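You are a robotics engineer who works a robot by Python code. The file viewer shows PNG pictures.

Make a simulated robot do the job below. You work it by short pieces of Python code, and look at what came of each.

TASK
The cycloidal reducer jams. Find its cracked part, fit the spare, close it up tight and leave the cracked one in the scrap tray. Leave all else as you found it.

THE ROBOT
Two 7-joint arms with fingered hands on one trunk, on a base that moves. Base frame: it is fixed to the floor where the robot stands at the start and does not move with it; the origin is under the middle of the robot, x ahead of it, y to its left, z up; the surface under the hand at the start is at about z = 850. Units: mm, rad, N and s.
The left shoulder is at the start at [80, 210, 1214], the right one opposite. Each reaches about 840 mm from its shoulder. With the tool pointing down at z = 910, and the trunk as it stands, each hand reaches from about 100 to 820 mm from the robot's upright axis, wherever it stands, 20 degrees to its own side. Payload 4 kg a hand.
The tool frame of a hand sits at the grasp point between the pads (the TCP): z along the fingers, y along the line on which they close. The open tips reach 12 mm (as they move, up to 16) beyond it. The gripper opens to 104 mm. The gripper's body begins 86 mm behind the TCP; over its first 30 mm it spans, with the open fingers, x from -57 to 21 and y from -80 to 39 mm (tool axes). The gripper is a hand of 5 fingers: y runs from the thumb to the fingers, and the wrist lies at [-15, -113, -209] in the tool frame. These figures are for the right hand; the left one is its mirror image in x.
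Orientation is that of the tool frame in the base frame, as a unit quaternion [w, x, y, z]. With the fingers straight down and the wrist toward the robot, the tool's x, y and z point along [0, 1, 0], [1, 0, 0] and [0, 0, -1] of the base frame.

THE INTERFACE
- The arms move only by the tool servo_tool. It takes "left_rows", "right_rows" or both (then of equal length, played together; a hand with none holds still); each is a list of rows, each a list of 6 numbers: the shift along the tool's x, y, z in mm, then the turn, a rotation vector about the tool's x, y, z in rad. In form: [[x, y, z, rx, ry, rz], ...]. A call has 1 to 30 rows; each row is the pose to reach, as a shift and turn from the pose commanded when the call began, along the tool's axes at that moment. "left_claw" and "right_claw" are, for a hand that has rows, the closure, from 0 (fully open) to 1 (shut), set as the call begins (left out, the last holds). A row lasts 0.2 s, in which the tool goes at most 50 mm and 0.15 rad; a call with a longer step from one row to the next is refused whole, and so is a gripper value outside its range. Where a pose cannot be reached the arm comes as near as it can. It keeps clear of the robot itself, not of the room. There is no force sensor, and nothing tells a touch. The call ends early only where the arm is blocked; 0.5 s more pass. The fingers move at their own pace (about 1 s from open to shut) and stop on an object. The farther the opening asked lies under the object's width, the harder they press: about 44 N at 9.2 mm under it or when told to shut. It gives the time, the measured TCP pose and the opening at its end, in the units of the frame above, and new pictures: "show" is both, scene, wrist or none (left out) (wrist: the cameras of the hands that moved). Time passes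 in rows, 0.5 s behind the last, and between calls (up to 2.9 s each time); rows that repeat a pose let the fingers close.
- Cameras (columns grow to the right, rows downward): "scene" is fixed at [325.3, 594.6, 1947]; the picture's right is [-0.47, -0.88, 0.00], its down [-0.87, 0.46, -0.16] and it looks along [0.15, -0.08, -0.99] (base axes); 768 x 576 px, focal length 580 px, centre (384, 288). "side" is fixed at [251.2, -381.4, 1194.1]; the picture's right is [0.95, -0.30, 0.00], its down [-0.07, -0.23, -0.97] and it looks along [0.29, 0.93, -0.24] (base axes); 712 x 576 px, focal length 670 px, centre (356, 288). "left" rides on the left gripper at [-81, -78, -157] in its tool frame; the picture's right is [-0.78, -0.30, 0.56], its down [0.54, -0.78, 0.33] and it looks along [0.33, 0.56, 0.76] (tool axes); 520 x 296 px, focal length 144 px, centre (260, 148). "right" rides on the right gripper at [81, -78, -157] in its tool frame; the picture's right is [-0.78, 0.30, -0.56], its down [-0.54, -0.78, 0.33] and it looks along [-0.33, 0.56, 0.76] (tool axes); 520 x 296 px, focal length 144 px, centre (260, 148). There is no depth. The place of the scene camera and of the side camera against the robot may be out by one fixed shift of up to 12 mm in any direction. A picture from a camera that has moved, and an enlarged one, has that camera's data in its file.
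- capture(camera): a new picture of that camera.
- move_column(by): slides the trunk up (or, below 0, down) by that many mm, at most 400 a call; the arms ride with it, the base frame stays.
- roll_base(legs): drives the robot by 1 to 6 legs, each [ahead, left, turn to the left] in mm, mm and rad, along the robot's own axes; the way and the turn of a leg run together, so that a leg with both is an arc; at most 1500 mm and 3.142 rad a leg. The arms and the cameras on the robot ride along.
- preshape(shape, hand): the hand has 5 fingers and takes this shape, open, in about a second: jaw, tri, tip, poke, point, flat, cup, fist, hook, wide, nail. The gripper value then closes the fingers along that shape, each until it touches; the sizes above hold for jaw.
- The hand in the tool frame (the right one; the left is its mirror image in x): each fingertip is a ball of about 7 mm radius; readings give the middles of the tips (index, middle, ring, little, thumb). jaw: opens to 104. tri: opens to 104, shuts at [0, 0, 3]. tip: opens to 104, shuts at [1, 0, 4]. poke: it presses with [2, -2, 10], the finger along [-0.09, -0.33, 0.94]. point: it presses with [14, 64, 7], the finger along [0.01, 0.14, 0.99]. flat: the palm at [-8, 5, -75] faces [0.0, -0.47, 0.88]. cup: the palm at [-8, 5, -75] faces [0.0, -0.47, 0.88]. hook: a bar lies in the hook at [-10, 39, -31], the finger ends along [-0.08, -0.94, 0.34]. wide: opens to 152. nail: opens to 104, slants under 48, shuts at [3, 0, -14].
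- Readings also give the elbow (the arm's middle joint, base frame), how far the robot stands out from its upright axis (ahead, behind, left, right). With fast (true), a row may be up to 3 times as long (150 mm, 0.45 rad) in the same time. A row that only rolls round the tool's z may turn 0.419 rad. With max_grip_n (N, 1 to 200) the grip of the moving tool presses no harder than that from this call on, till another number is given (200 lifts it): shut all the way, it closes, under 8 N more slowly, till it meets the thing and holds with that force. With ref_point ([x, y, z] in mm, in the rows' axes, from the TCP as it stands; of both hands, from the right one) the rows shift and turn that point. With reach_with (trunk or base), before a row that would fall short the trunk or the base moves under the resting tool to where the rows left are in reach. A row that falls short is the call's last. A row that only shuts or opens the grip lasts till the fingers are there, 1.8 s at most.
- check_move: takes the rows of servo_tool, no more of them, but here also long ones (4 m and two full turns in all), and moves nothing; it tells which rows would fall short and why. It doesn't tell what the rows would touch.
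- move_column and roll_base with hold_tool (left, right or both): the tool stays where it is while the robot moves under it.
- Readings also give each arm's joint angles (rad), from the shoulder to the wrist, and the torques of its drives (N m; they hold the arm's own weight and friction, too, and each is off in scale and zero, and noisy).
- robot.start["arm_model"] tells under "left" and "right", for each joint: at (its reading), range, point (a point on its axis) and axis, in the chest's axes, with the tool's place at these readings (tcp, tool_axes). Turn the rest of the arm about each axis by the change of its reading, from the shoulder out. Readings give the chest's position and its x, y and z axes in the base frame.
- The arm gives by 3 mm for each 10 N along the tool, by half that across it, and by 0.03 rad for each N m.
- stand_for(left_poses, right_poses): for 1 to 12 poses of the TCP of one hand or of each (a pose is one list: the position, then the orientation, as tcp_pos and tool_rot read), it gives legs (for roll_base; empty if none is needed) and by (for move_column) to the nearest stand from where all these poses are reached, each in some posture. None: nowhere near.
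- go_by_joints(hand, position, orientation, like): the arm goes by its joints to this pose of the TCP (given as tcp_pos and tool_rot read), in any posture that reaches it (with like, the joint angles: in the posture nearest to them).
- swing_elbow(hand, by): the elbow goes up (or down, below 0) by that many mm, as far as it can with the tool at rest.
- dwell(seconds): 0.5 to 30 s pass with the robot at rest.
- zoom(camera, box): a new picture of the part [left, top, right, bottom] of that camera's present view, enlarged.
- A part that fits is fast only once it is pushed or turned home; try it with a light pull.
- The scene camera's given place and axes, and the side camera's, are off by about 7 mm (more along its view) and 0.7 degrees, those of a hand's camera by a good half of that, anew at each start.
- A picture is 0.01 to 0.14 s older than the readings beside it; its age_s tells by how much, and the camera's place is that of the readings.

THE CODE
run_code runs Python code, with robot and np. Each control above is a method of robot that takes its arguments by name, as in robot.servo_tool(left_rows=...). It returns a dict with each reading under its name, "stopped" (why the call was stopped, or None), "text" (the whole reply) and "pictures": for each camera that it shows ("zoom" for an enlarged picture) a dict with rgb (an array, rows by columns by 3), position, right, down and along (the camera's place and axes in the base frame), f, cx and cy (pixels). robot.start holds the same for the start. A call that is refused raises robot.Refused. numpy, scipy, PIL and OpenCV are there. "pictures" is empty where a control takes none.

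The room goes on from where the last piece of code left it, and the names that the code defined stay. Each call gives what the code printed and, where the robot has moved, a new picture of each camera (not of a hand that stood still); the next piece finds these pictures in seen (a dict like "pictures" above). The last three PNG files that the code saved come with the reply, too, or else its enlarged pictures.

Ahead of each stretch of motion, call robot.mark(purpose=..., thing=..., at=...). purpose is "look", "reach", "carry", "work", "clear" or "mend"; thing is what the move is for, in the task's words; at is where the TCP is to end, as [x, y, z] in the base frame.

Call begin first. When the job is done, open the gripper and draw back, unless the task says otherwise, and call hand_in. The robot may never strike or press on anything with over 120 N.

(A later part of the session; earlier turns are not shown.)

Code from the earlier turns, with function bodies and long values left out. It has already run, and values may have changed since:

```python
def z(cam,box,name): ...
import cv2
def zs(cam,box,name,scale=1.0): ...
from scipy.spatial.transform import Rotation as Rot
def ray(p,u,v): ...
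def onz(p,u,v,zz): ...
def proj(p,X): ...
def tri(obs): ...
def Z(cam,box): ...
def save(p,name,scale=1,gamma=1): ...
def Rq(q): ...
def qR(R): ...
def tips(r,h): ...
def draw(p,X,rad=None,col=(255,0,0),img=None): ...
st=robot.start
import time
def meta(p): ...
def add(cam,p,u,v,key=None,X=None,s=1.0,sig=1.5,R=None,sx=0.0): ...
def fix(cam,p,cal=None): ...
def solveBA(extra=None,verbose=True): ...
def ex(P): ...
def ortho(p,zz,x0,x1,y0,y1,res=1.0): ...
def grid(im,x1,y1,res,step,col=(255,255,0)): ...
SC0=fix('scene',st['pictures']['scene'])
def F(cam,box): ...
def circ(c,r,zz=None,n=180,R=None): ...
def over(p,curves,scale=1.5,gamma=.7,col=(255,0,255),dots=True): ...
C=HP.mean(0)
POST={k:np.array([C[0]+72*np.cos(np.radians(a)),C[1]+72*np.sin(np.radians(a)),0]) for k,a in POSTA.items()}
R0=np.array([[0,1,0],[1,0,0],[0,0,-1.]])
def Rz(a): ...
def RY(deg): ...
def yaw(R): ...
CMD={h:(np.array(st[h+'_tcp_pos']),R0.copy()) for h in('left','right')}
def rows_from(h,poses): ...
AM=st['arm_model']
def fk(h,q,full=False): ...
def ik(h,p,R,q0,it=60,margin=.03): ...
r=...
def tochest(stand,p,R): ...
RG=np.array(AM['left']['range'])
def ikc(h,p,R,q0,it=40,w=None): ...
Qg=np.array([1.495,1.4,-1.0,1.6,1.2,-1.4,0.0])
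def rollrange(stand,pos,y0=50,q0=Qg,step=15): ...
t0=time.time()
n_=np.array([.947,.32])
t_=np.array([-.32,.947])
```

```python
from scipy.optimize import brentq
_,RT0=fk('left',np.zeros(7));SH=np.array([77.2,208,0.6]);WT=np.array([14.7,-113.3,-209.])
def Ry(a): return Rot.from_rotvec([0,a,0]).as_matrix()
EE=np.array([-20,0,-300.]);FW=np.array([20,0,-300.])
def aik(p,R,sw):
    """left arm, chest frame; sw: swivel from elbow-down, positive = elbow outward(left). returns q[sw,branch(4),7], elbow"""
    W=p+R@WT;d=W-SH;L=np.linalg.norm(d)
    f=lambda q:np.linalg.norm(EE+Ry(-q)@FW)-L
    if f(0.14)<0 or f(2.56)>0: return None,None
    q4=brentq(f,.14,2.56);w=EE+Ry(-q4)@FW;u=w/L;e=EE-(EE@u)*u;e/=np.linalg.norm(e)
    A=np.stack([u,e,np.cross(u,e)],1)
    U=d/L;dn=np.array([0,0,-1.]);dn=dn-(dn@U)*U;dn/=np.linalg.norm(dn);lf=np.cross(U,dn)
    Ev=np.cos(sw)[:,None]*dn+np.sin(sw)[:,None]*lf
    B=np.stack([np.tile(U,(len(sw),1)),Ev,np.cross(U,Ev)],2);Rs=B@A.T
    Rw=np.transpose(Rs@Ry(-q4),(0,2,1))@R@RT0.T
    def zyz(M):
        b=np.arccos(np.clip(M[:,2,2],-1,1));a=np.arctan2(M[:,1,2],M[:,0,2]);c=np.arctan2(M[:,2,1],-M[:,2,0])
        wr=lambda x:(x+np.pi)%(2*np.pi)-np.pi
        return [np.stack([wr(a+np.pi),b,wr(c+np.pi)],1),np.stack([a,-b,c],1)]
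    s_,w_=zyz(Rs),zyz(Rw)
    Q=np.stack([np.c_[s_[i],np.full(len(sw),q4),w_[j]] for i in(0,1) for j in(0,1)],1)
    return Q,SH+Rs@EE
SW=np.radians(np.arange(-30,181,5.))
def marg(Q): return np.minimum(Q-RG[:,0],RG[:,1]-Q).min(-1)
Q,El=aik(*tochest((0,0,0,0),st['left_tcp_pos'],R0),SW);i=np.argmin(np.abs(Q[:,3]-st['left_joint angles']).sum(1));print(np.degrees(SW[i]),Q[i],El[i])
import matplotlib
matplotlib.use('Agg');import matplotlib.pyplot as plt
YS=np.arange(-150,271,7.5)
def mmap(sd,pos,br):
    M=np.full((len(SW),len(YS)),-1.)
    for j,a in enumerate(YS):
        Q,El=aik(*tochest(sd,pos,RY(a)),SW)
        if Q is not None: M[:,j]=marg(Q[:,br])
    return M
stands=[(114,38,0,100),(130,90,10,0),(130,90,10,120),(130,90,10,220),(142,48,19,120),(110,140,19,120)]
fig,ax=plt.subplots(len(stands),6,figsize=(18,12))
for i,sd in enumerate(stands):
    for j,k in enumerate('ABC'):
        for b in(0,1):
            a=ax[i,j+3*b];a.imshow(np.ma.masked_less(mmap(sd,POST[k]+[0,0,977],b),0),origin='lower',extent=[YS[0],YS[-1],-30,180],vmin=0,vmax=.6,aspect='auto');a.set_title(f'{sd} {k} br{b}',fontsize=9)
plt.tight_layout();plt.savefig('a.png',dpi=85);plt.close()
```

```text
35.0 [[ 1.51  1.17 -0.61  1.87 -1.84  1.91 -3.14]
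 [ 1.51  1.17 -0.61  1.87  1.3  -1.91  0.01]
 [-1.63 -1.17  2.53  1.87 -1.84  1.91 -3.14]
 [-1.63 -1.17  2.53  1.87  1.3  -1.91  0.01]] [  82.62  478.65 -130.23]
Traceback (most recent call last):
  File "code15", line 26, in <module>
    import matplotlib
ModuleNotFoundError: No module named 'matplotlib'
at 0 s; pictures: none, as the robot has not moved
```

```python
YS=np.arange(-150,271,7.5)
def mmap(sd,pos,br):
    M=np.full((len(SW),len(YS)),-1.)
    for j,a in enumerate(YS):
        Q,El=aik(*tochest(sd,pos,RY(a)),SW)
        if Q is not None: M[:,j]=marg(Q[:,br])
    return M
def tile(M,title):
    im=cv2.applyColorMap((np.clip(M/.6,0,1)*255).astype(np.uint8),cv2.COLORMAP_VIRIDIS)[...,::-1].copy();im[M<0]=255
    im=cv2.resize(im[::-1],None,fx=5,fy=4,interpolation=cv2.INTER_NEAREST)
    for a in(-90,0,90,180): u=int((a+150)/7.5*5+2);cv2.line(im,(u,0),(u,im.shape[0]),(255,0,0),1);cv2.putText(im,str(a),(u+2,im.shape[0]-3),0,.4,(255,0,0),1)
    for a in(0,45,90,135): v=int((180-a)/5*4+2);cv2.line(im,(0,v),(im.shape[1],v),(128,128,128),1);cv2.putText(im,str(a),(0,v-2),0,.35,(0,0,0),1)
    cv2.putText(im,title,(20,12),0,.42,(0,0,0),1)
    return cv2.copyMakeBorder(im,2,2,2,2,cv2.BORDER_CONSTANT)
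stands=[(114,38,0,100),(130,90,10,0),(130,90,10,120),(130,90,10,220),(142,48,19,120),(110,140,19,120)]
for b,nm in((1,'a.png'),(0,'b.png')):
    save(np.vstack([np.hstack([tile(mmap(sd,POST[k]+[0,0,977],b),f'{sd} {k} br{b}') for k in 'ABC']) for sd in stands]),nm)
```

```text
at 0 s; pictures: a.png, b.png
```

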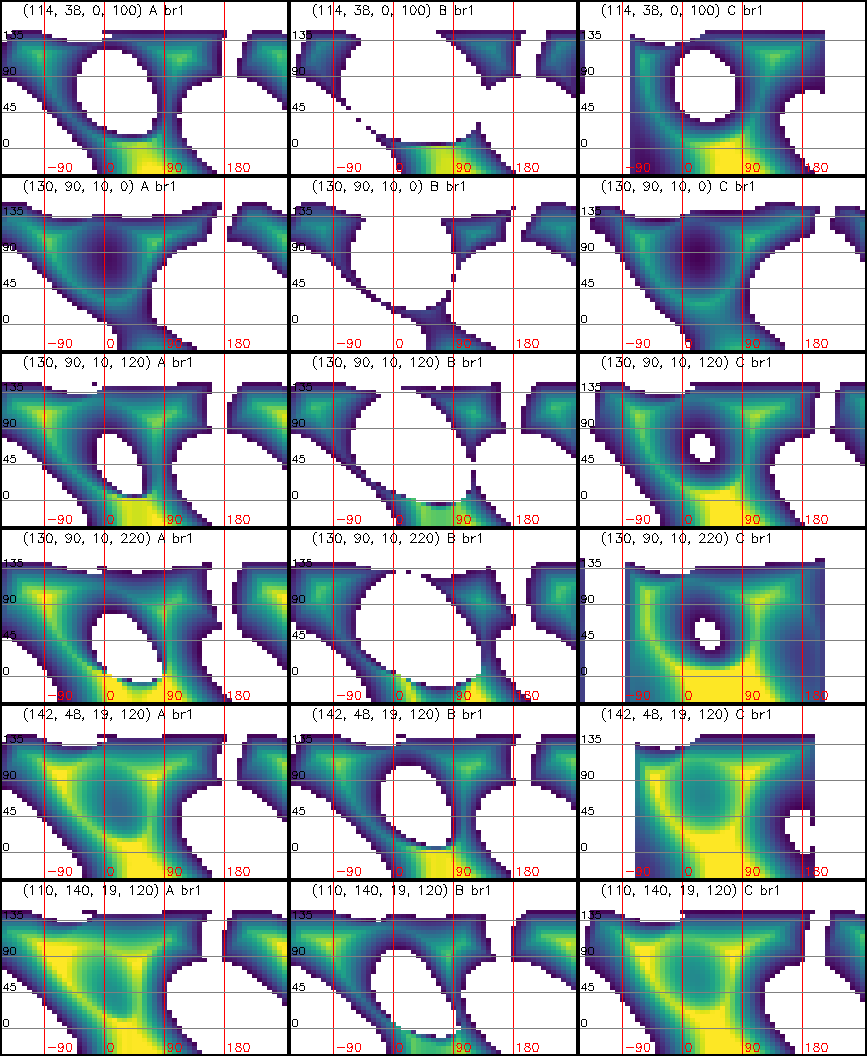

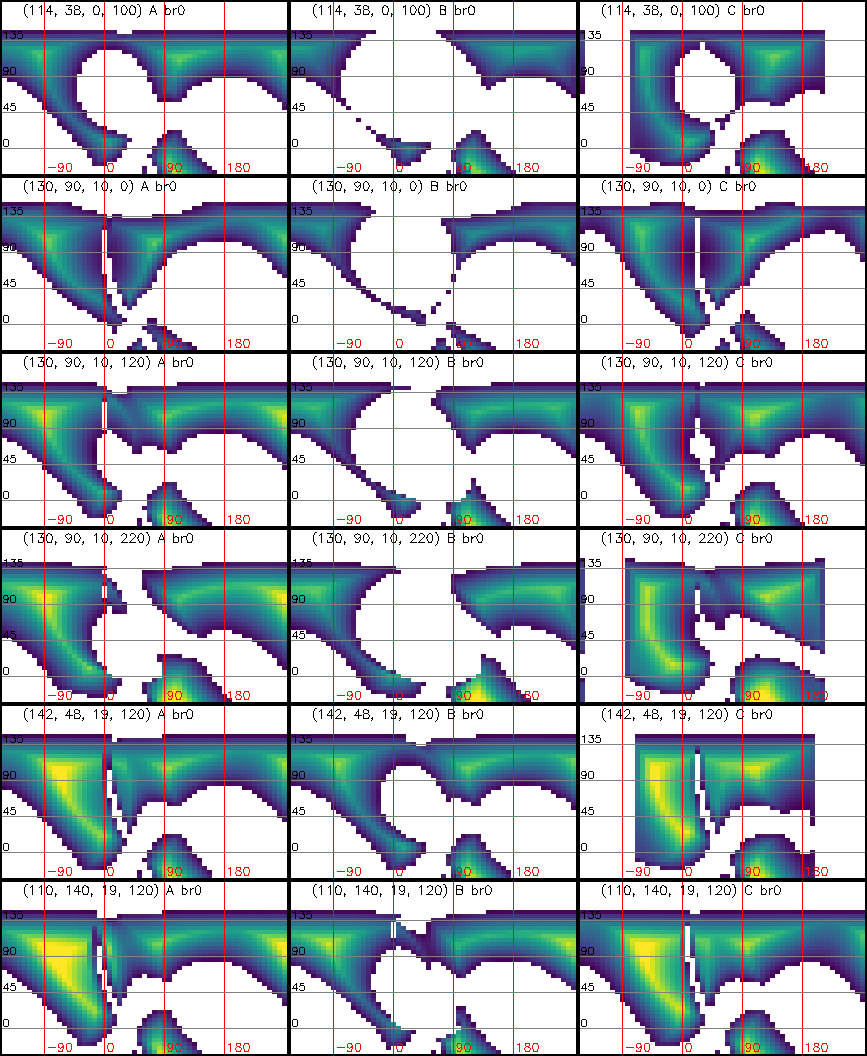

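```python
stands=[(150,140,28,60),(150,140,28,160),(160,130,35,60),(160,130,35,160),(160,90,32,110),(130,170,30,110)]
save(np.vstack([np.hstack([tile(mmap(sd,POST[k]+[0,0,977],1),f'{sd} {k}') for k in 'ABC']+[tile(mmap((*sd[:3],-100),[832,403,862],1),'tray'),tile(mmap(sd,[592,162,858],1),'spare')]) for sd in stands]),'a.png')
T1=F('scene',[290,50,400,160]);save(T1,'b.png')
T2=F('side',[510,300,660,400]);save(T2,'c.png')
```

```text
at 0 s; pictures: a.png, b.png, c.png
```

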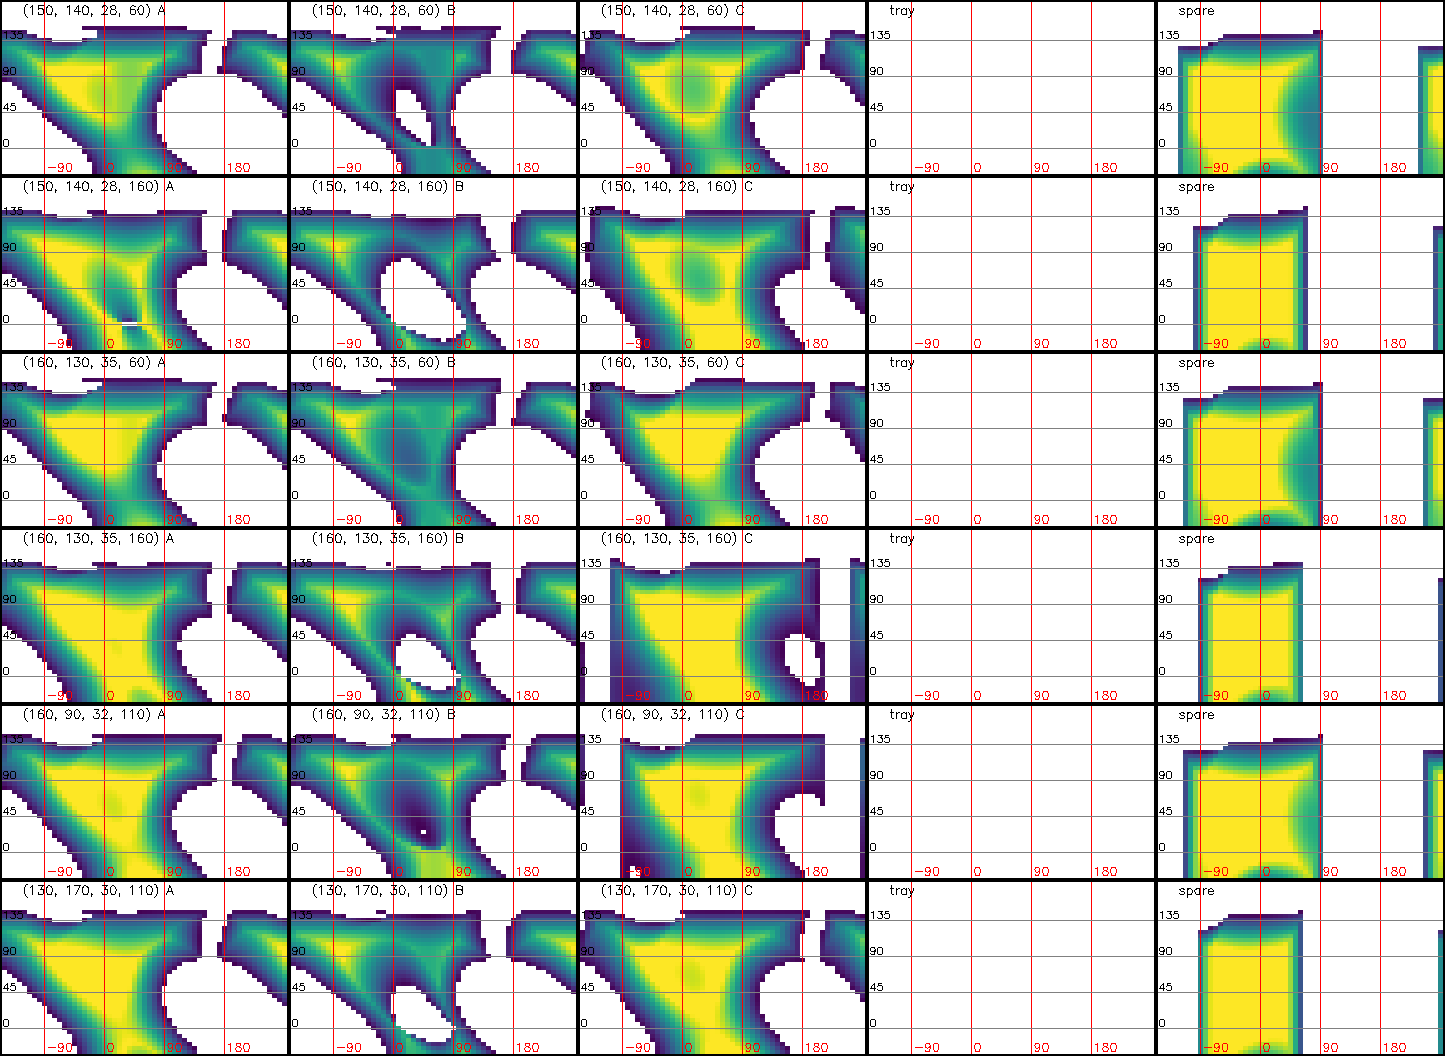

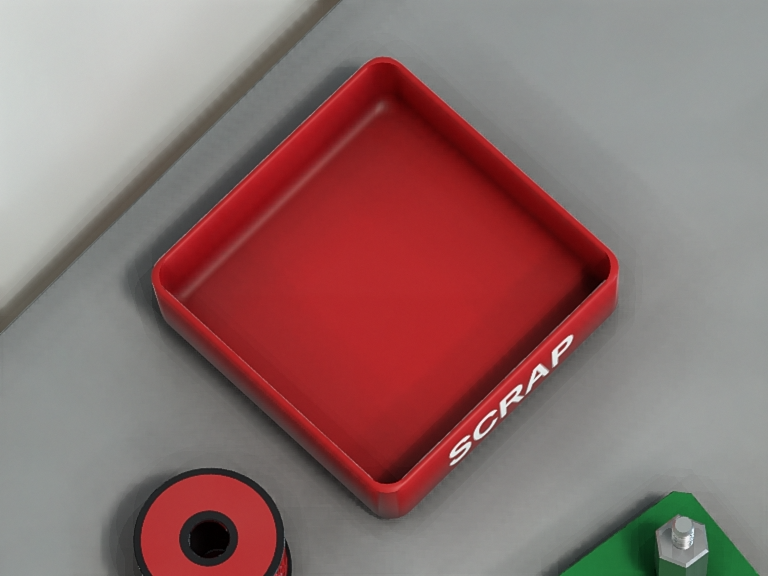

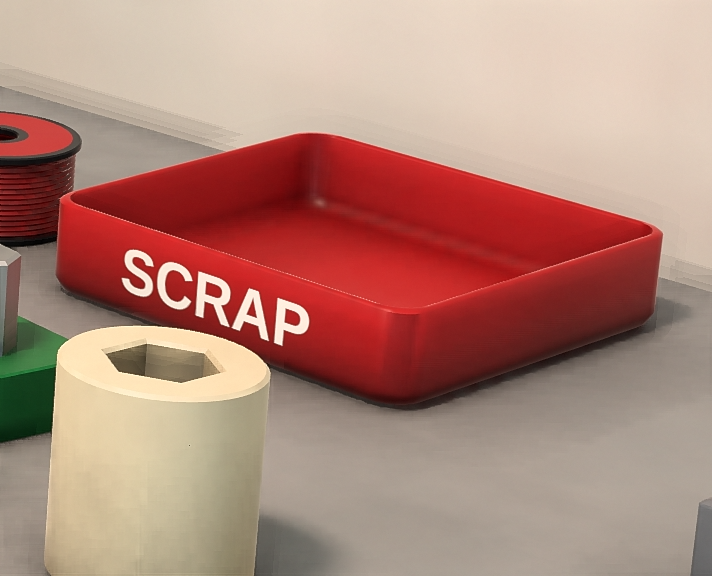

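```python
from scipy.spatial.transform import Slerp
LAST={'r':st}
def dense(h,way,v=40,w=.13,start=None,ease=True):
    """rows along a smooth path through waypoints [(pos,R),...]"""
    p0,Ra=CMD[h] if start is None else start
    Ps=[np.array(p0,float)]+[np.array(p,float) for p,_ in way];Rs=[Ra]+[R for _,R in way]
    vs=np.broadcast_to(v,(len(way),))
    T=[0]
    for i in range(len(way)):
        T.append(T[-1]+max(np.linalg.norm(Ps[i+1]-Ps[i])/vs[i],Rot.from_matrix(Rs[i].T@Rs[i+1]).magnitude()/w,1e-3))
    n=max(1,int(np.ceil(T[-1]-1e-6)));ts=np.linspace(0,T[-1],n+1)[1:]
    if ease and n>=3:
        k=np.r_[.6,np.ones(n-1),.4];k=k/k.sum();ts=np.cumsum(k)*T[-1];ts[-1]=T[-1]
    sl=Slerp(T,Rot.from_matrix(np.array(Rs)));Ps=np.array(Ps)
    return [(np.array([np.interp(t,T,Ps[:,j]) for j in range(3)]),sl(min(t,T[-1])).as_matrix()) for t in ts]
def status(r,h='left'):
    p=np.array(r[h+'_tcp_pos']);R=Rq(r[h+'_tool_rot']);pc,Rc=CMD[h]
    print(f"t={r['t']} {h} tcp",p,'yaw %.1f'%yaw(R),'err',p-pc,'rot err deg',np.degrees(Rot.from_matrix(R@Rc.T).as_rotvec()),'w',r[h+'_width'],'stopped',r['stopped'])
def play(h,poses,claw=None,quiet=False,**kw):
    r=None
    for i in range(0,len(poses),30):
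        ch=poses[i:i+30];a={h+'_rows':rows_from(h,ch)}
        if claw is not None: a[h+'_claw']=float(claw)
        r=robot.servo_tool(**a,**kw);LAST['r']=r
        CMD[h]=(np.array(ch[-1][0],float),ch[-1][1])
        if r['stopped'] or 'short' in r['text']:
            print(r['text']);raise RuntimeError('stopped')
    if not quiet: status(r,h)
    return r
def chk(h,poses):
    r=robot.check_move(**{h+'_rows':rows_from(h,poses[:30])});print(r['text'].split('\n')[0][:600]);return r
pr=dense('right',[([430,-330,1181],RY(-10))])
print(len(pr));chk('right',pr)
STAND=(145,115,33,90)
pc,Rc=tochest(STAND,POST['A']+[0,0,1100],RY(-10))
Q,El=aik(pc,Rc,np.radians([70,80,90,100]));print(pc,Q[:,1],marg(Q[:,1]),El)
```

```text
12
every row is in reach
[ 482.21  206.42 -204.  ] [[ 1.12  1.31 -1.34  1.79  1.45 -1.21 -0.14]
 [ 1.14  1.44 -1.45  1.79  1.55 -1.08 -0.13]
 [ 1.15  1.58 -1.56  1.79  1.66 -0.94 -0.14]
 [ 1.15  1.71 -1.67  1.79  1.79 -0.81 -0.16]] [0.75 0.72 0.59 0.45] [[185.91 475.99 -81.63]
 [182.59 486.64 -40.06]
 [181.11 490.13   2.8 ]
 [181.53 486.36  45.66]]
at 0 s; pictures: scene, side
```

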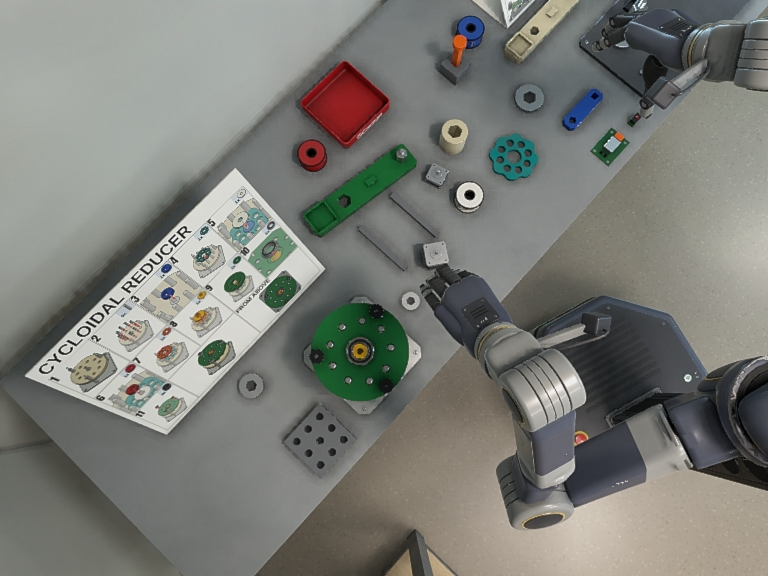

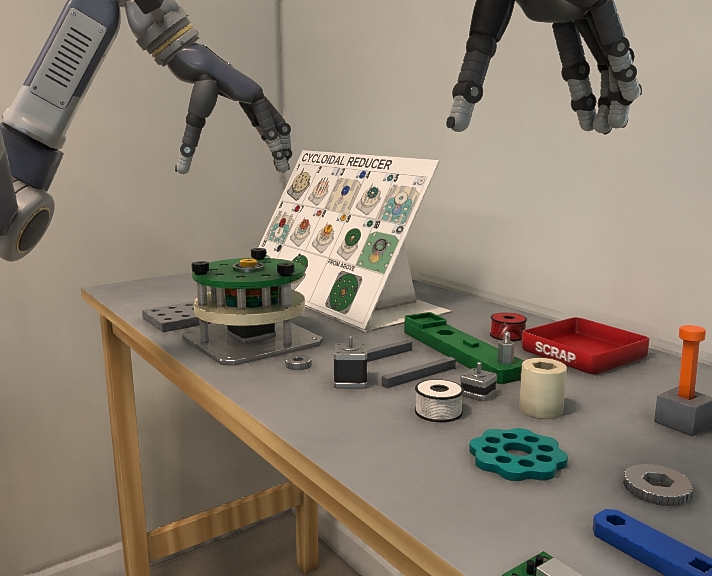

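```python
def boxat(cam,X,half,p=None):
    p=fix(cam,robot.capture(camera=cam)['pictures'][cam]) if p is None else p
    u,v=proj(p,X);H,W=p['rgb'].shape[:2];hw=half*W/H
    u=np.clip(u,hw,W-hw);v=np.clip(v,half,H-half)
    return [u-hw,v-half,u+hw,v+half]
SD0=fix('side',st['pictures']['side'])
def look(cam,X,half): return F(cam,boxat(cam,X,half,{'scene':SC0,'side':SD0}.get(cam)))
REF={}
for k in 'ABC':
    REF['s'+k]=look('scene',POST[k]+[0,0,980],24);REF['d'+k]=look('side',POST[k]+[0,0,972],24)
REF['s']=look('scene',C,56);REF['d']=look('side',C-[0,0,20],48);REF['bench']=SC0
REF['spare']=look('scene',[592,162,859.6],48)
robot.mark(purpose='clear',thing='work area at the reducer',at=[430,-330,1181])
play('right',pr)
robot.mark(purpose='reach',thing='thumb nut of the reducer',at=[437,551,1100])
r=robot.move_column(by=90);print(r['text'])
```

```text
t=3.5 right tcp [ 429.4 -331.  1182.3] yaw -10.0 err [-0.6 -1.   1.3] rot err deg [ 0.16 -0.01  0.02] w 103.7 stopped None
t: 5.2
left_tcp_pos: [356.7, 440.8, 1216.6]
left_tool_rot: [0.0, 0.707, 0.708, -0.001]
left_width: 103.8
left_shape: jaw
left_fingertips: [[-6.5, 57.9, 2.8], [11.2, 59.0, 3.5], [28.0, 60.0, -0.3], [42.9, 56.7, -19.2], [0.4, -59.2, 1.9]]
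left_joint angles: [-1.646, -1.155, 2.56, 1.892, 1.286, -1.946, 0.01]
left_joint torques: [-0.43, -14.79, 3.57, -0.04, 0.01, 0.55, 0.01]
left_elbow: [88.6, 477.1, 1166.8]
right_tcp_pos: [428.0, -329.8, 1271.9]
right_tool_rot: [-0.001, 0.766, 0.643, 0.0]
right_width: 103.7
right_shape: jaw
right_fingertips: [[6.7, 57.5, 3.3], [-10.8, 58.5, 3.7], [-27.6, 59.2, -0.4], [-42.8, 56.6, -19.6], [0.4, -59.5, 1.8]]
right_joint angles: [1.319, 1.637, -0.866, 1.906, 1.421, -1.738, 0.695]
right_joint torques: [-1.36, 11.25, 5.62, -1.19, -0.36, 0.63, 0.33]
right_elbow: [139.8, -507.7, 1312.3]
trunk travel left (down, up): [-679.0, 161.0]
robot x, y, heading: [-1.4, 0.2, -0.003]
stands out: [503.0, 270.0, 544.0, 572.0]
chest position: [0.9, 0.8, 1304.4]
chest axes: [[1.0, 0.0, -0.0017], [0.0, 1.0, -0.0002], [0.0017, 0.0002, 1.0]]
at 5 s; pictures: scene, right, left, side, 046_zoom.png, 047_zoom.png, 048_zoom.png
```

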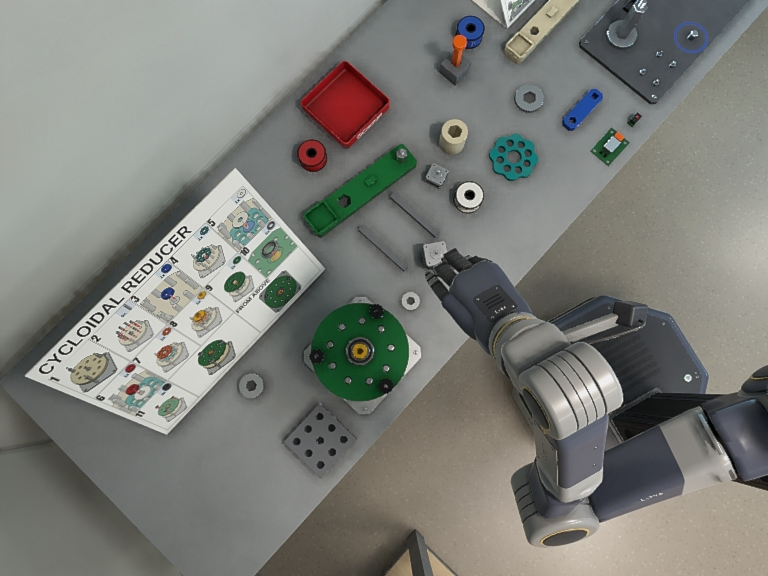

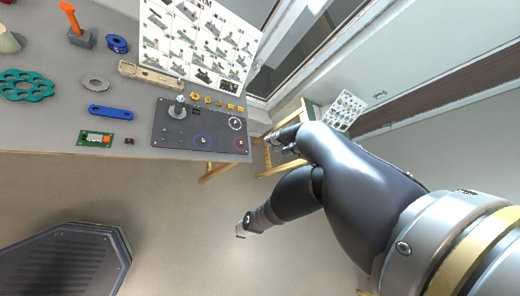

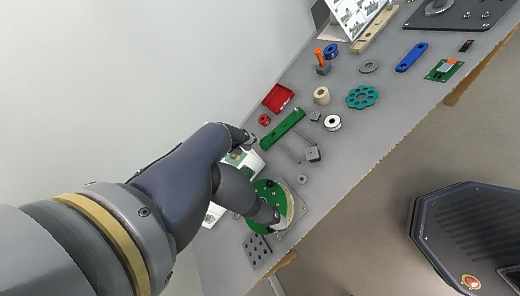

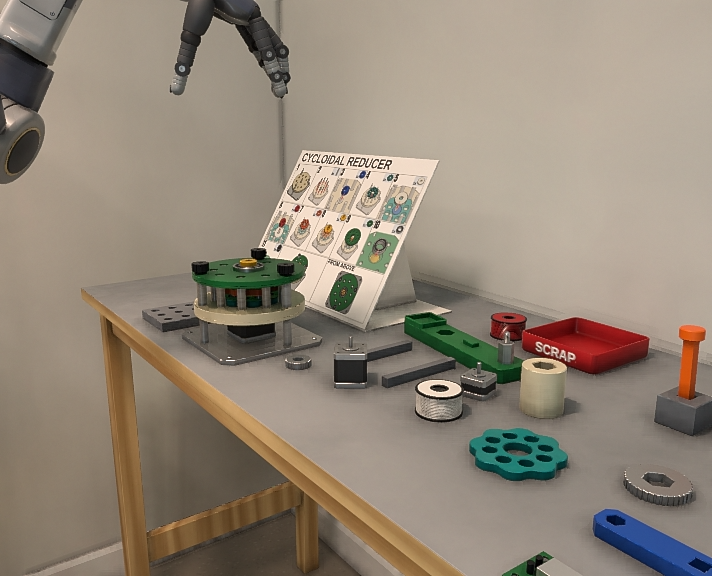

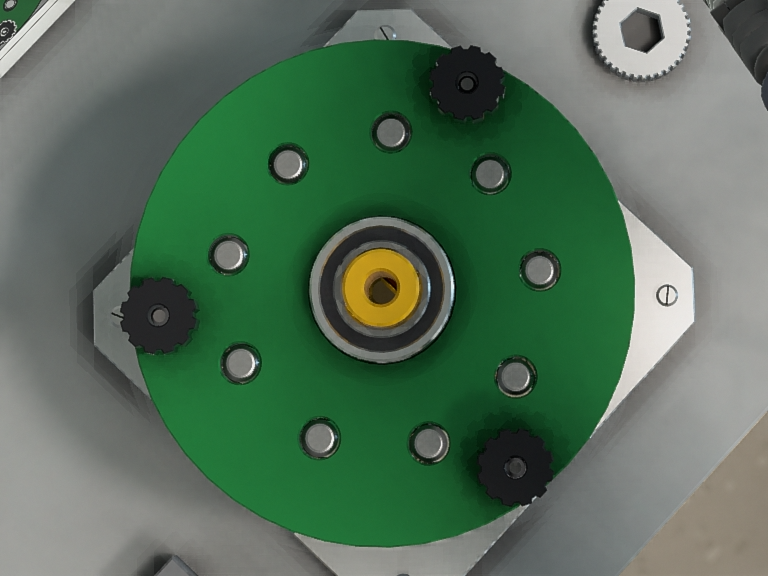

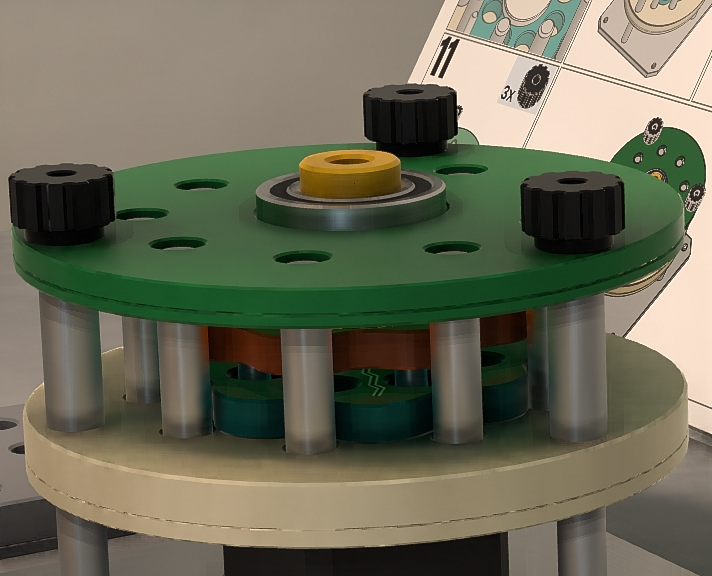

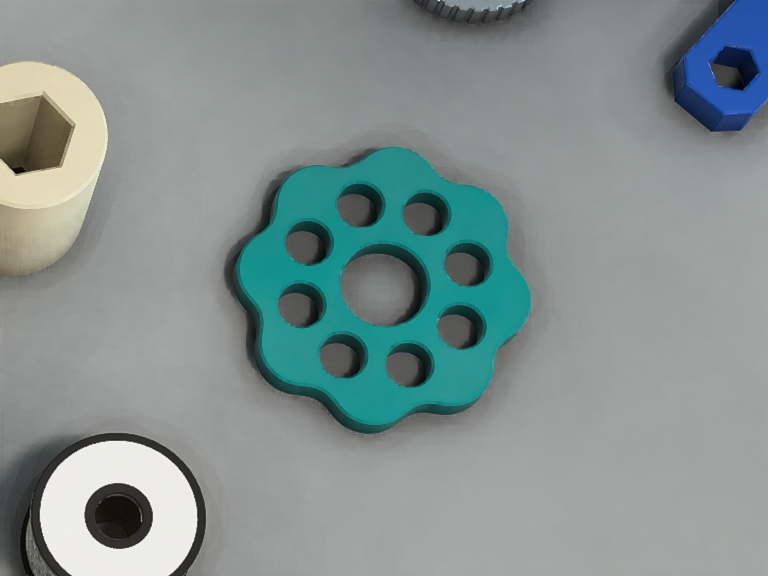

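```python
tp=pc+[0,0,1304.]
r=robot.go_by_joints(hand='left',position=list(map(float,tp)),orientation=list(map(float,qR(Rc))),like=list(map(float,Q[1,1])))
CMD['left']=(tp,Rc);status(r);print(r['left_joint angles'],r['left_elbow'],r['chest position'])
# an arc that ends at (145,115) with heading 33 deg
th=np.radians(33);M=np.array([[np.sin(th),-(1-np.cos(th))],[1-np.cos(th),np.sin(th)]])/th
leg=np.linalg.solve(M,[145,115]);print(leg)
if not r['stopped']:
    r=robot.roll_base(legs=[[float(leg[0]),float(leg[1]),float(th)]]);print(r['text'])
```

```text
Traceback (most recent call last):
  File "code20", line 2, in <module>
    r=robot.go_by_joints(hand='left',position=list(map(float,tp)),orientation=list(map(float,qR(Rc))),like=list(map(float,Q[1,1])))
Refused: it found no way there; nothing moved
at 5 s; pictures: scene, side
```

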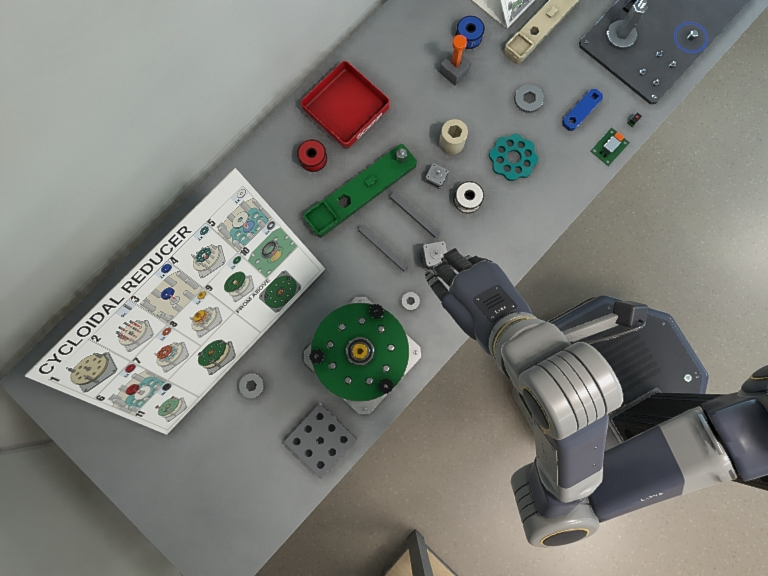

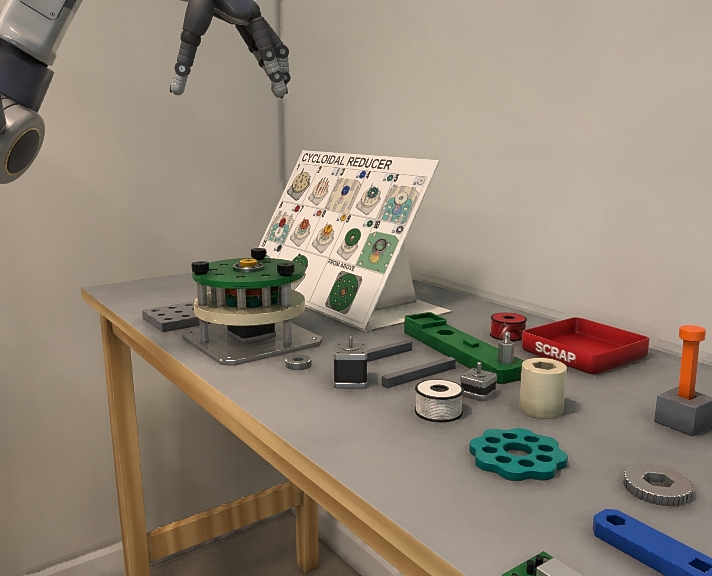

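```python
q0=np.array(r['left_joint angles']);CH=np.array([0,0,1304.])
def jpath(qa,qb,n=21):
    ps=np.array([fk('left',qa+(qb-qa)*s)[0] for s in np.linspace(0,1,n)])+CH
    a,b=ps[0],ps[-1];d=b-a;s=np.clip((ps-a)@d/(d@d),0,1)
    return ps,np.linalg.norm(ps-a-s[:,None]*d,axis=1).max(),min(a[2],b[2])-ps[:,2].min()
ps,dev,sink=jpath(q0,Q[1,1]);print(dev,sink);print(ps[::2].T)
rng=np.random.default_rng(0);best=[]
for i in range(6000):
    qb=np.array([rng.uniform(-.3,1.3),rng.uniform(.25,1.4),rng.uniform(-1.3,.8),rng.uniform(1.5,2.4),rng.uniform(.2,1.6),rng.uniform(-1.9,-.6),rng.uniform(-.6,.6)])
    pb,Rb=fk('left',qb);pb=pb+CH
    if pb[2]<1000 or pb[0]<300: continue
    ps,dev,sink=jpath(q0,qb,11)
    if dev<170 and sink<35 and ps[:,2].min()>990:
        best.append((np.linalg.norm(pb-tp)/200+Rot.from_matrix(Rb@Rc.T).magnitude()+np.abs(qb-Q[1,1]).max()*.5,qb,pb,dev,sink))
best.sort(key=lambda x:x[0]);print(len(best))
for b in best[:8]: print(*b)
```

```text
261.7627132363111 122.4508236319873
[[ 351.83  305.59  280.92  302.31  357.86  413.81  445.82  457.77  470.24  488.69  482.03]
 [ 439.3   411.14  319.11  202.47  105.93   49.54   23.9    13.04   21.64   78.18  206.44]
 [1218.77 1082.12  995.16  979.64 1032.79 1127.17 1220.7  1273.27 1262.93 1195.03 1100.47]]
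0
at 5 s; pictures: none, as the robot has not moved
```

```python
from scipy.optimize import minimize
qT=Q[1,1]
def cost(qm):
    if np.any(qm<RG[:,0]+.1) or np.any(qm>RG[:,1]-.1): return 1e3
    c=0
    for a,b in((q0,qm),(qm,qT)):
        ps,dev,sink=jpath(a,b,9)
        c+=np.linalg.norm(np.diff(ps,axis=0),axis=1).sum()/300+max(0,dev-130)/10+max(0,sink-20)/5+max(0,1030-ps[:,2].min())/10+max(0,300-ps[:,0].min())/20+.15*np.abs(b-a).max()
    c+=Rot.from_matrix(fk('left',qm)[1]@Rc.T).magnitude()*.7+max(0,.12-abs(qm[1]))*20+max(0,200-fk('left',qm,True)[2][3][1])/10
    return c
res=[]
for x0 in([-.3,.15,.9,2.1,.8,-1.3,0],[-1,-.15,1.6,2.1,.8,-1.3,0],[.5,.2,0,2.1,.8,-1.3,0]):
    s=minimize(cost,np.array(x0,float),method='Nelder-Mead',options=dict(maxfev=1200,adaptive=True));res.append(s)
    print(s.fun,s.x,fk('left',s.x)[0]+CH,[np.round(jpath(a,b)[1:]) for a,b in((q0,s.x),(s.x,qT))])
qm=min(res,key=lambda s:s.fun).x
print(jpath(q0,qm,7)[0].T);print(jpath(qm,qT,7)[0].T);print(fk('left',qm,True)[1:3])
```

```text
18.12424659106225 [-0.9  -0.35  1.94  1.26  1.98 -1.75 -0.  ] [ 310.74  379.55 1033.63] [array([28.,  0.]), array([261.,  10.])]
16.348143430238803 [-0.51 -0.53  1.17  2.42  0.23 -1.23 -0.  ] [ 300.1   436.09 1050.09] [array([56., 20.]), array([233.,  23.])]
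41.82913191317162 [ 0.34  0.06  0.    2.18  0.8  -1.91 -0.  ] [ 337.33  130.41 1029.97] [array([222.,  88.]), array([126.,   0.])]
[[ 351.83  329.61  303.24  282.66  274.85  281.84  300.1 ]
 [ 439.3   472.1   488.    487.04  473.54  454.23  436.09]
 [1218.77 1156.78 1102.47 1060.52 1035.21 1030.64 1050.09]]
[[ 300.1   403.92  489.15  513.52  505.86  502.96  482.03]
 [ 436.09  294.66  183.83  106.12   58.79   80.14  206.44]
 [1050.09 1041.73 1145.13 1253.85 1278.93 1208.41 1100.47]]
(array([[-0.43,  0.9 ,  0.1 ],
       [ 0.85,  0.37,  0.37],
       [ 0.3 ,  0.25, -0.92]]), array([[  77.  ,  207.9 ,   70.6 ],
       [  77.15,  207.95,    0.6 ],
       [  37.37,  230.26,  -77.06],
       [ -70.12,  269.37, -254.25],
       [   3.42,  279.64, -190.22],
       [ 170.87,  328.91,  -84.58],
       [ 214.14,  365.32, -125.7 ]]))
at 5 s; pictures: none, as the robot has not moved
```

```python
def fkv(Qs):
    N=len(Qs);R=np.tile(np.eye(3),(N,1,1));p=np.tile(SH,(N,1))
    rz=lambda a:Rot.from_rotvec(np.outer(a,[0,0,1])).as_matrix();ry=lambda a:Rot.from_rotvec(np.outer(a,[0,-1,0])).as_matrix()
    R=rz(Qs[:,0])@ry(Qs[:,1])@rz(Qs[:,2]);el=p+R@EE;R=R@ry(Qs[:,3]);w=el+R@FW
    R=R@rz(Qs[:,4])@ry(Qs[:,5])@rz(Qs[:,6])@RT0
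    return w-R@WT,R,el
def legs(qa,QB,n=9):
    qa=np.broadcast_to(qa,QB.shape)
    out=[fkv(qa+(QB-qa)*s) for s in np.linspace(0,1,n)]
    ps=np.stack([o[0] for o in out],1)+CH;el=np.stack([o[2] for o in out],1)
    a,b=ps[:,:1],ps[:,-1:];d=b-a;s=np.clip(((ps-a)*d).sum(2)/(d*d).sum(2),0,1)
    dev=np.linalg.norm(ps-a-s[...,None]*d,axis=2).max(1);sink=np.minimum(a[:,0,2],b[:,0,2])-ps[...,2].min(1)
    return ps,dev,sink,el,out[-1][1]
lo=np.array([-.8,.15,-1.3,1.3,-.5,-1.9,-1]);hi=np.array([1.4,1.3,1.6,2.45,1.8,-.4,1])
QB=rng.uniform(lo,hi,(40000,7))
for it in range(5):
    ps,dev,sink,el,Rb=legs(q0,QB)
    ang=Rot.from_matrix(Rb@Rc.T).magnitude()
    c=np.maximum(0,dev-165)/10+np.maximum(0,sink-30)/5+np.maximum(0,965-ps[...,2].min(1))/10+np.maximum(0,200-el[...,1].min(1))/5+ang+np.linalg.norm(ps[:,-1]-tp,axis=1)/200+np.maximum(0,.3-QB[:,1])*5+np.maximum(0,.2-QB[:,0])
    o=np.argsort(c)[:200];i=o[0];print(c[i],QB[i],ps[i,-1],dev[i],sink[i],np.degrees(ang[i]))
    qm=QB[i].copy();pth=ps[i]
    QB=np.clip(np.repeat(QB[o],100,0)+rng.normal(0,.15/(it+1),(20000,7)),lo,hi)
print(pth.T);print(fk('left',qm,True)[1:3]);print(jpath(qm,qT)[1:])
```

```text
6.361818499214632 [ 0.3   0.63 -1.25  1.58  1.25 -1.85  0.89] [218.28 -26.05 964.54] 166.8827100957378 29.983699254060184 71.31280285430384
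4.919914241370751 [ 1.23  0.61 -1.3   1.48  1.53 -1.9  -0.24] [299.25 177.3  968.17] 160.3799190039307 30.099900615435104 59.236821305424016
4.460635091010752 [ 1.16  0.71 -1.3   1.59  1.42 -1.9  -0.5 ] [312.31 201.06 967.45] 161.88375169644453 28.36812394058461 45.31490701846795
4.319700758032212 [ 1.14  0.75 -1.3   1.55  1.49 -1.79 -0.58] [337.54 191.42 968.59] 164.84033757534834 29.596634200207063 42.34630191685639
4.2673380826256135 [ 1.27  0.71 -1.3   1.59  1.5  -1.85 -0.75] [321.65 213.31 969.95] 160.88977626943122 29.940467486623106 42.08128426117432
[[ 351.98  262.99  199.01  199.94  249.97  308.67  348.92  359.5   321.65]
 [ 439.81  425.14  326.41  200.25  105.51   64.59   71.84  122.02  213.31]
 [1218.12 1062.54  965.22  940.01  970.   1017.07 1041.56 1022.7   969.95]]
(array([[ 0.8 ,  0.31, -0.51],
       [ 0.29, -0.95, -0.13],
       [-0.52, -0.05, -0.85]]), array([[  77.  ,  207.9 ,   70.6 ],
       [  77.22,  208.01,    0.6 ],
       [  94.86,  264.03,  -67.67],
       [ 116.48,  396.52, -230.34],
       [ 205.85,  373.91, -196.95],
       [ 404.93,  352.13, -157.98],
       [ 389.54,  305.21, -207.49]]))
(np.float64(26.40028532294055), np.float64(0.0))
at 5 s; pictures: none, as the robot has not moved
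```

```python
lo=np.array([-1.7,-1.0,-1.3,1.0,-.5,-1.9,-1.2]);hi=np.array([1.4,1.3,2.4,2.45,2.2,-.2,1.2])
def ev(QB,qT):
    c=0;info=[]
    for qa in(q0,qT):
        ps,dev,sink,el,Rb=legs(qa,QB)
        c=c+np.maximum(0,dev-160)/10+np.maximum(0,sink-30)/5+np.maximum(0,1000-ps[...,2].min(1))/10+np.maximum(0,200-el[...,1].min(1))/5+np.linalg.norm(np.diff(ps,axis=1),axis=2).sum(1)/400
        info.append((ps,dev,sink))
    return c+Rot.from_matrix(Rb@Rc.T).magnitude()*.5,info
cands=[]
for sw in(50,80):
    qTT=aik(pc,Rc,np.radians([sw]))[0][0,1]
    QB=rng.uniform(lo,hi,(30000,7))
    for it in range(6):
        c,info=ev(QB,qTT);o=np.argsort(c)[:150];i=o[0];qb=QB[i].copy()
        QB=np.clip(np.repeat(QB[o],60,0)+rng.normal(0,.2/(it+1),(9000,7)),lo,hi)
    print(sw,c[i],qb,[(x[1][i].round(),x[2][i].round()) for x in info]);print(info[0][0][i].T);print(info[1][0][i][::-1].T);print(fk('left',qb)[1])
    cands.append((c[i],qb,qTT))
```

```text
50 1.9381336230142525 [-0.84 -0.83  2.02  2.3   1.86 -1.64 -0.75] [(np.float64(36.0), np.float64(2.0)), (np.float64(160.0), np.float64(4.0))]
[[ 351.98  334.14  317.33  302.02  288.62  277.48  268.86  262.84  259.36]
 [ 439.81  434.58  425.62  413.08  397.28  378.64  357.72  335.16  311.65]
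 [1218.12 1199.2  1181.85 1166.59 1153.95 1144.41 1138.42 1136.35 1138.47]]
[[ 259.36  272.4   308.3   355.15  397.69  429.3   454.15  475.9   482.21]
 [ 311.65  264.49  207.8   157.98  121.3    97.56   91.71  120.91  206.42]
 [1138.47 1099.53 1096.3  1125.6  1170.4  1205.4  1207.8  1168.76 1100.  ]]
[[ 0.61  0.74  0.28]
 [ 0.79 -0.61 -0.09]
 [ 0.1   0.27 -0.96]]
80 3.1296053357770006 [-1.32 -0.99  1.77  2.45  2.17 -0.64 -0.57] [(np.float64(63.0), np.float64(11.0)), (np.float64(160.0), np.float64(0.0))]
[[ 351.98  370.44  382.32  386.75  383.8   374.49  360.61  344.42  328.33]
 [ 439.81  401.84  356.86  307.47  256.74  207.94  164.21  128.19  101.67]
 [1218.12 1211.96 1207.59 1206.72 1211.03 1221.71 1239.09 1262.48 1290.07]]
[[ 328.33  351.55  368.74  383.19  384.61  381.98  405.47  459.71  482.21]
 [ 101.67  122.16  105.24   73.33   36.69   -5.16  -28.46   26.98  206.42]
 [1290.07 1256.66 1261.97 1309.83 1369.34 1391.52 1341.54 1226.55 1100.  ]]
[[ 0.82  0.39  0.42]
 [ 0.55 -0.37 -0.75]
 [-0.14  0.85 -0.52]]
at 5 s; pictures: none, as the robot has not moved
```

```python
_,qm,qT2=cands[0]
pm,Rm=fk('left',qm);pm=pm+CH+[2,2,0]
def gj(h,p,R,q):
    r=robot.go_by_joints(hand=h,position=list(map(float,p)),orientation=list(map(float,qR(R))),like=list(map(float,q)))
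    CMD[h]=(np.array(p,float),Rot.from_matrix(R).as_matrix());LAST['r']=r;status(r,h);print(r[h+'_joint angles'],r[h+'_elbow'],r['chest position']);return r
r=gj('left',pm,Rm,qm)
r=gj('left',tp,Rc,qT2)
```

```text
t=7.4 left tcp [ 263.   314.1 1138.1] yaw -39.6 err [ 1.83  0.57 -0.42] rot err deg [-0.29 -0.06 -0.21] w 103.8 stopped None
[-0.763, -0.979, 1.904, 2.295, 1.939, -1.485, -0.803] [-108.6, 364.2, 1131.3] [1.3, 0.1, 1304.8]
Traceback (most recent call last):
  File "code25", line 7, in <module>
    r=gj('left',tp,Rc,qT2)
  File "code25", line 4, in gj
    r=robot.go_by_joints(hand=h,position=list(map(float,p)),orientation=list(map(float,qR(R))),like=list(map(float,q)))
Refused: it found no way there; nothing moved
at 7 s; pictures: scene, left, side
```

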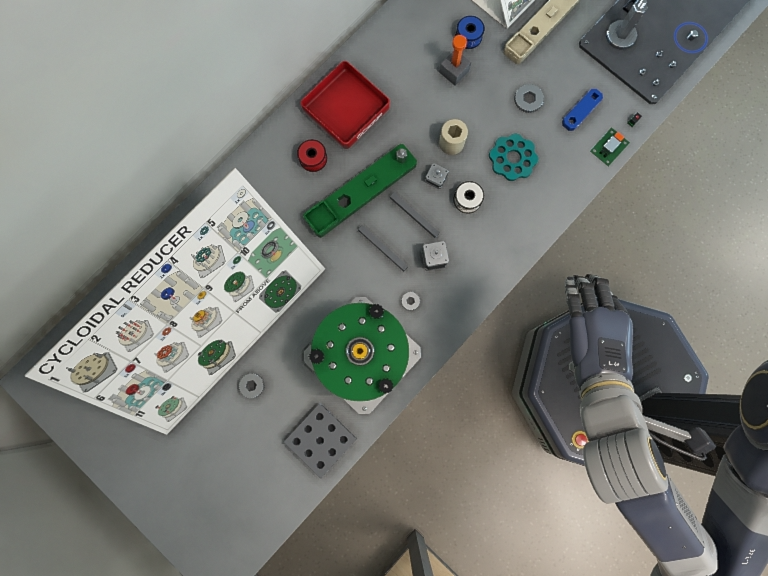

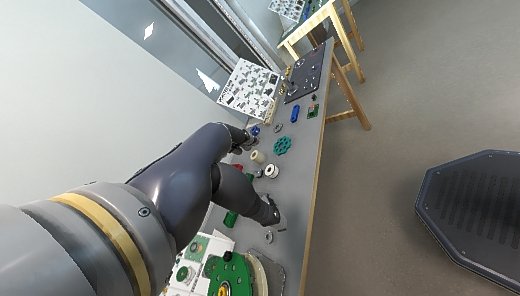

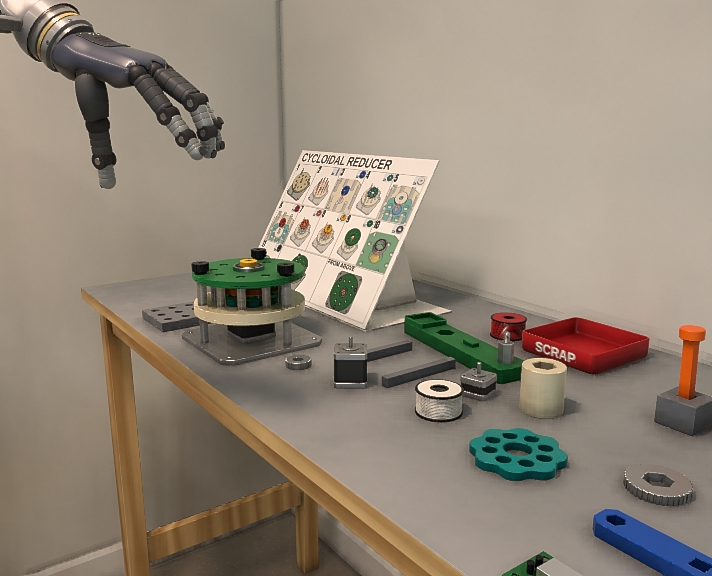

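```python
q1=np.array(r['left_joint angles'])
print(jpath(q1,qT2)[1:])
lo=np.array([-.5,.3,-1.3,1.0,-.5,-1.9,-1.2]);hi=np.array([1.4,1.5,1.6,2.45,2.2,-.2,1.2])
def ev2(QB,n=11):
    out=[fkv(q1+(QB-q1)*s) for s in np.linspace(0,1,n)]
    ps,dev,sink,el,Rb=legs(q1,QB,n)
    cam=np.stack([o[0]+o[1]@np.array([-81,-78,-157.]) for o in out],1)
    rc=np.linalg.norm(cam[...,:2],axis=2).min(1)
    ang=Rot.from_matrix(Rb@Rc.T).magnitude()
    c=np.maximum(0,dev-120)/10+np.maximum(0,sink-15)/5+np.maximum(0,1000-ps[...,2].min(1))/10+np.maximum(0,208-el[...,1].min(1))/5+np.maximum(0,270-rc)/20+ang+np.linalg.norm(ps[:,-1]-tp,axis=1)/250+np.maximum(0,.5-QB[:,1])*3+np.maximum(0,.3-QB[:,0])
    return c,ps,dev,sink,el,rc,ang
c,ps,dev,sink,el,rcam,ang=ev2(qT2[None]);print(el[0].T,rcam)
QB=rng.uniform(lo,hi,(30000,7))
for it in range(6):
    c,ps,dev,sink,el,rcam,ang=ev2(QB);o=np.argsort(c)[:150];i=o[0];qb=QB[i].copy()
    QB=np.clip(np.repeat(QB[o],60,0)+rng.normal(0,.2/(it+1),(9000,7)),lo,hi)
print(c[i],qb,dev[i],sink[i],rcam[i],np.degrees(ang[i]));print(ps[i].T);print(el[i].T)
```

```text
(np.float64(165.16284453735938), np.float64(11.533233009573223))
[[-113.18 -108.52  -83.66  -41.72   12.14   71.19  127.74  174.04  203.44  211.64  197.63]
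 [ 363.89  307.12  256.42  218.45  198.33  199.15  221.41  262.63  317.39  377.82  434.75]
 [-172.18 -214.07 -248.76 -275.35 -292.78 -299.88 -295.48 -278.75 -249.39 -207.94 -155.87]] [320.26]
0.9529244842893424 [ 0.54  0.73 -1.29  2.04  0.56 -1.54  0.35] 102.82788404304925 0.0 280.22447098877814 3.261943935552427
[[ 259.18  259.86  270.58  289.15  310.31  328.93  342.8   353.4   364.61  379.82  399.1 ]
 [ 311.24  271.59  214.06  149.71   87.9    34.7    -6.61  -33.63  -42.95  -29.62   11.62]
 [1139.44 1089.36 1059.87 1052.88 1064.   1084.   1101.73 1107.49 1095.81 1067.04 1027.07]]
[[-113.18 -109.34  -92.55  -63.91  -25.2    21.03   71.53  122.39  169.34  208.29  235.84]
 [ 363.89  319.99  279.52  245.68  221.19  208.2   208.12  221.33  246.98  282.82  325.37]
 [-172.18 -206.91 -237.04 -262.21 -281.78 -294.77 -300.01 -296.35 -282.93 -259.43 -226.24]]
at 7 s; pictures: none, as the robot has not moved
```

```python
pm,Rm=fk('left',qb);pm=pm+CH+[2,2,0]
r=gj('left',pm,Rm,qb)
th=np.radians(33);M=np.array([[np.sin(th),-(1-np.cos(th))],[1-np.cos(th),np.sin(th)]])/th
leg=np.linalg.solve(M,[145,115]);print(leg)
if not r['stopped'] and r['left_joint angles'][1]>0:
    r=robot.roll_base(legs=[[float(leg[0]),float(leg[1]),float(th)]]);LAST['r']=r;print(r['text'])
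```

```text
t=13.7 left tcp [ 401.1   12.9 1026.6] yaw -41.4 err [-0.   -0.82 -0.4 ] rot err deg [0.17 0.09 0.14] w 103.8 stopped None
[0.525, 0.702, -1.257, 2.046, 0.534, -1.566, 0.326] [232.1, 321.9, 1073.5] [3.4, -1.8, 1302.9]
[174.09  70.05]
t: 16.3
left_tcp_pos: [474.3, 344.6, 1027.3]
left_tool_rot: [-0.027, 0.759, 0.651, 0.007]
left_width: 103.8
left_shape: jaw
left_fingertips: [[-6.5, 57.9, 2.8], [11.2, 59.0, 3.5], [28.0, 60.0, -0.3], [42.9, 56.7, -19.2], [0.4, -59.2, 1.9]]
left_joint angles: [0.525, 0.702, -1.257, 2.049, 0.534, -1.567, 0.328]
left_joint torques: [-0.36, 8.38, 3.12, 2.81, -0.47, 0.5, 0.08]
left_elbow: [167.2, 512.3, 1072.0]
right_tcp_pos: [685.5, 67.7, 1273.2]
right_tool_rot: [-0.001, 0.551, 0.835, 0.0]
right_width: 103.7
right_shape: jaw
right_fingertips: [[6.7, 57.5, 3.3], [-10.8, 58.5, 3.7], [-27.6, 59.2, -0.4], [-42.8, 56.6, -19.6], [0.4, -59.5, 1.8]]
right_joint angles: [1.321, 1.637, -0.862, 1.908, 1.424, -1.74, 0.696]
right_joint torques: [-0.78, 10.82, 5.23, -0.46, -0.42, 0.65, 0.47]
right_elbow: [535.8, -234.8, 1309.4]
trunk travel left (down, up): [-679.0, 161.0]
robot x, y, heading: [145.9, 112.5, 0.578]
stands out: [503.0, 270.0, 393.0, 573.0]
chest position: [148.5, 115.1, 1304.2]
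chest axes: [[0.8391, 0.5439, -0.0023], [-0.5439, 0.8391, 0.0006], [0.0023, 0.0007, 1.0]]
at 16 s; pictures: scene, right, left, side
```

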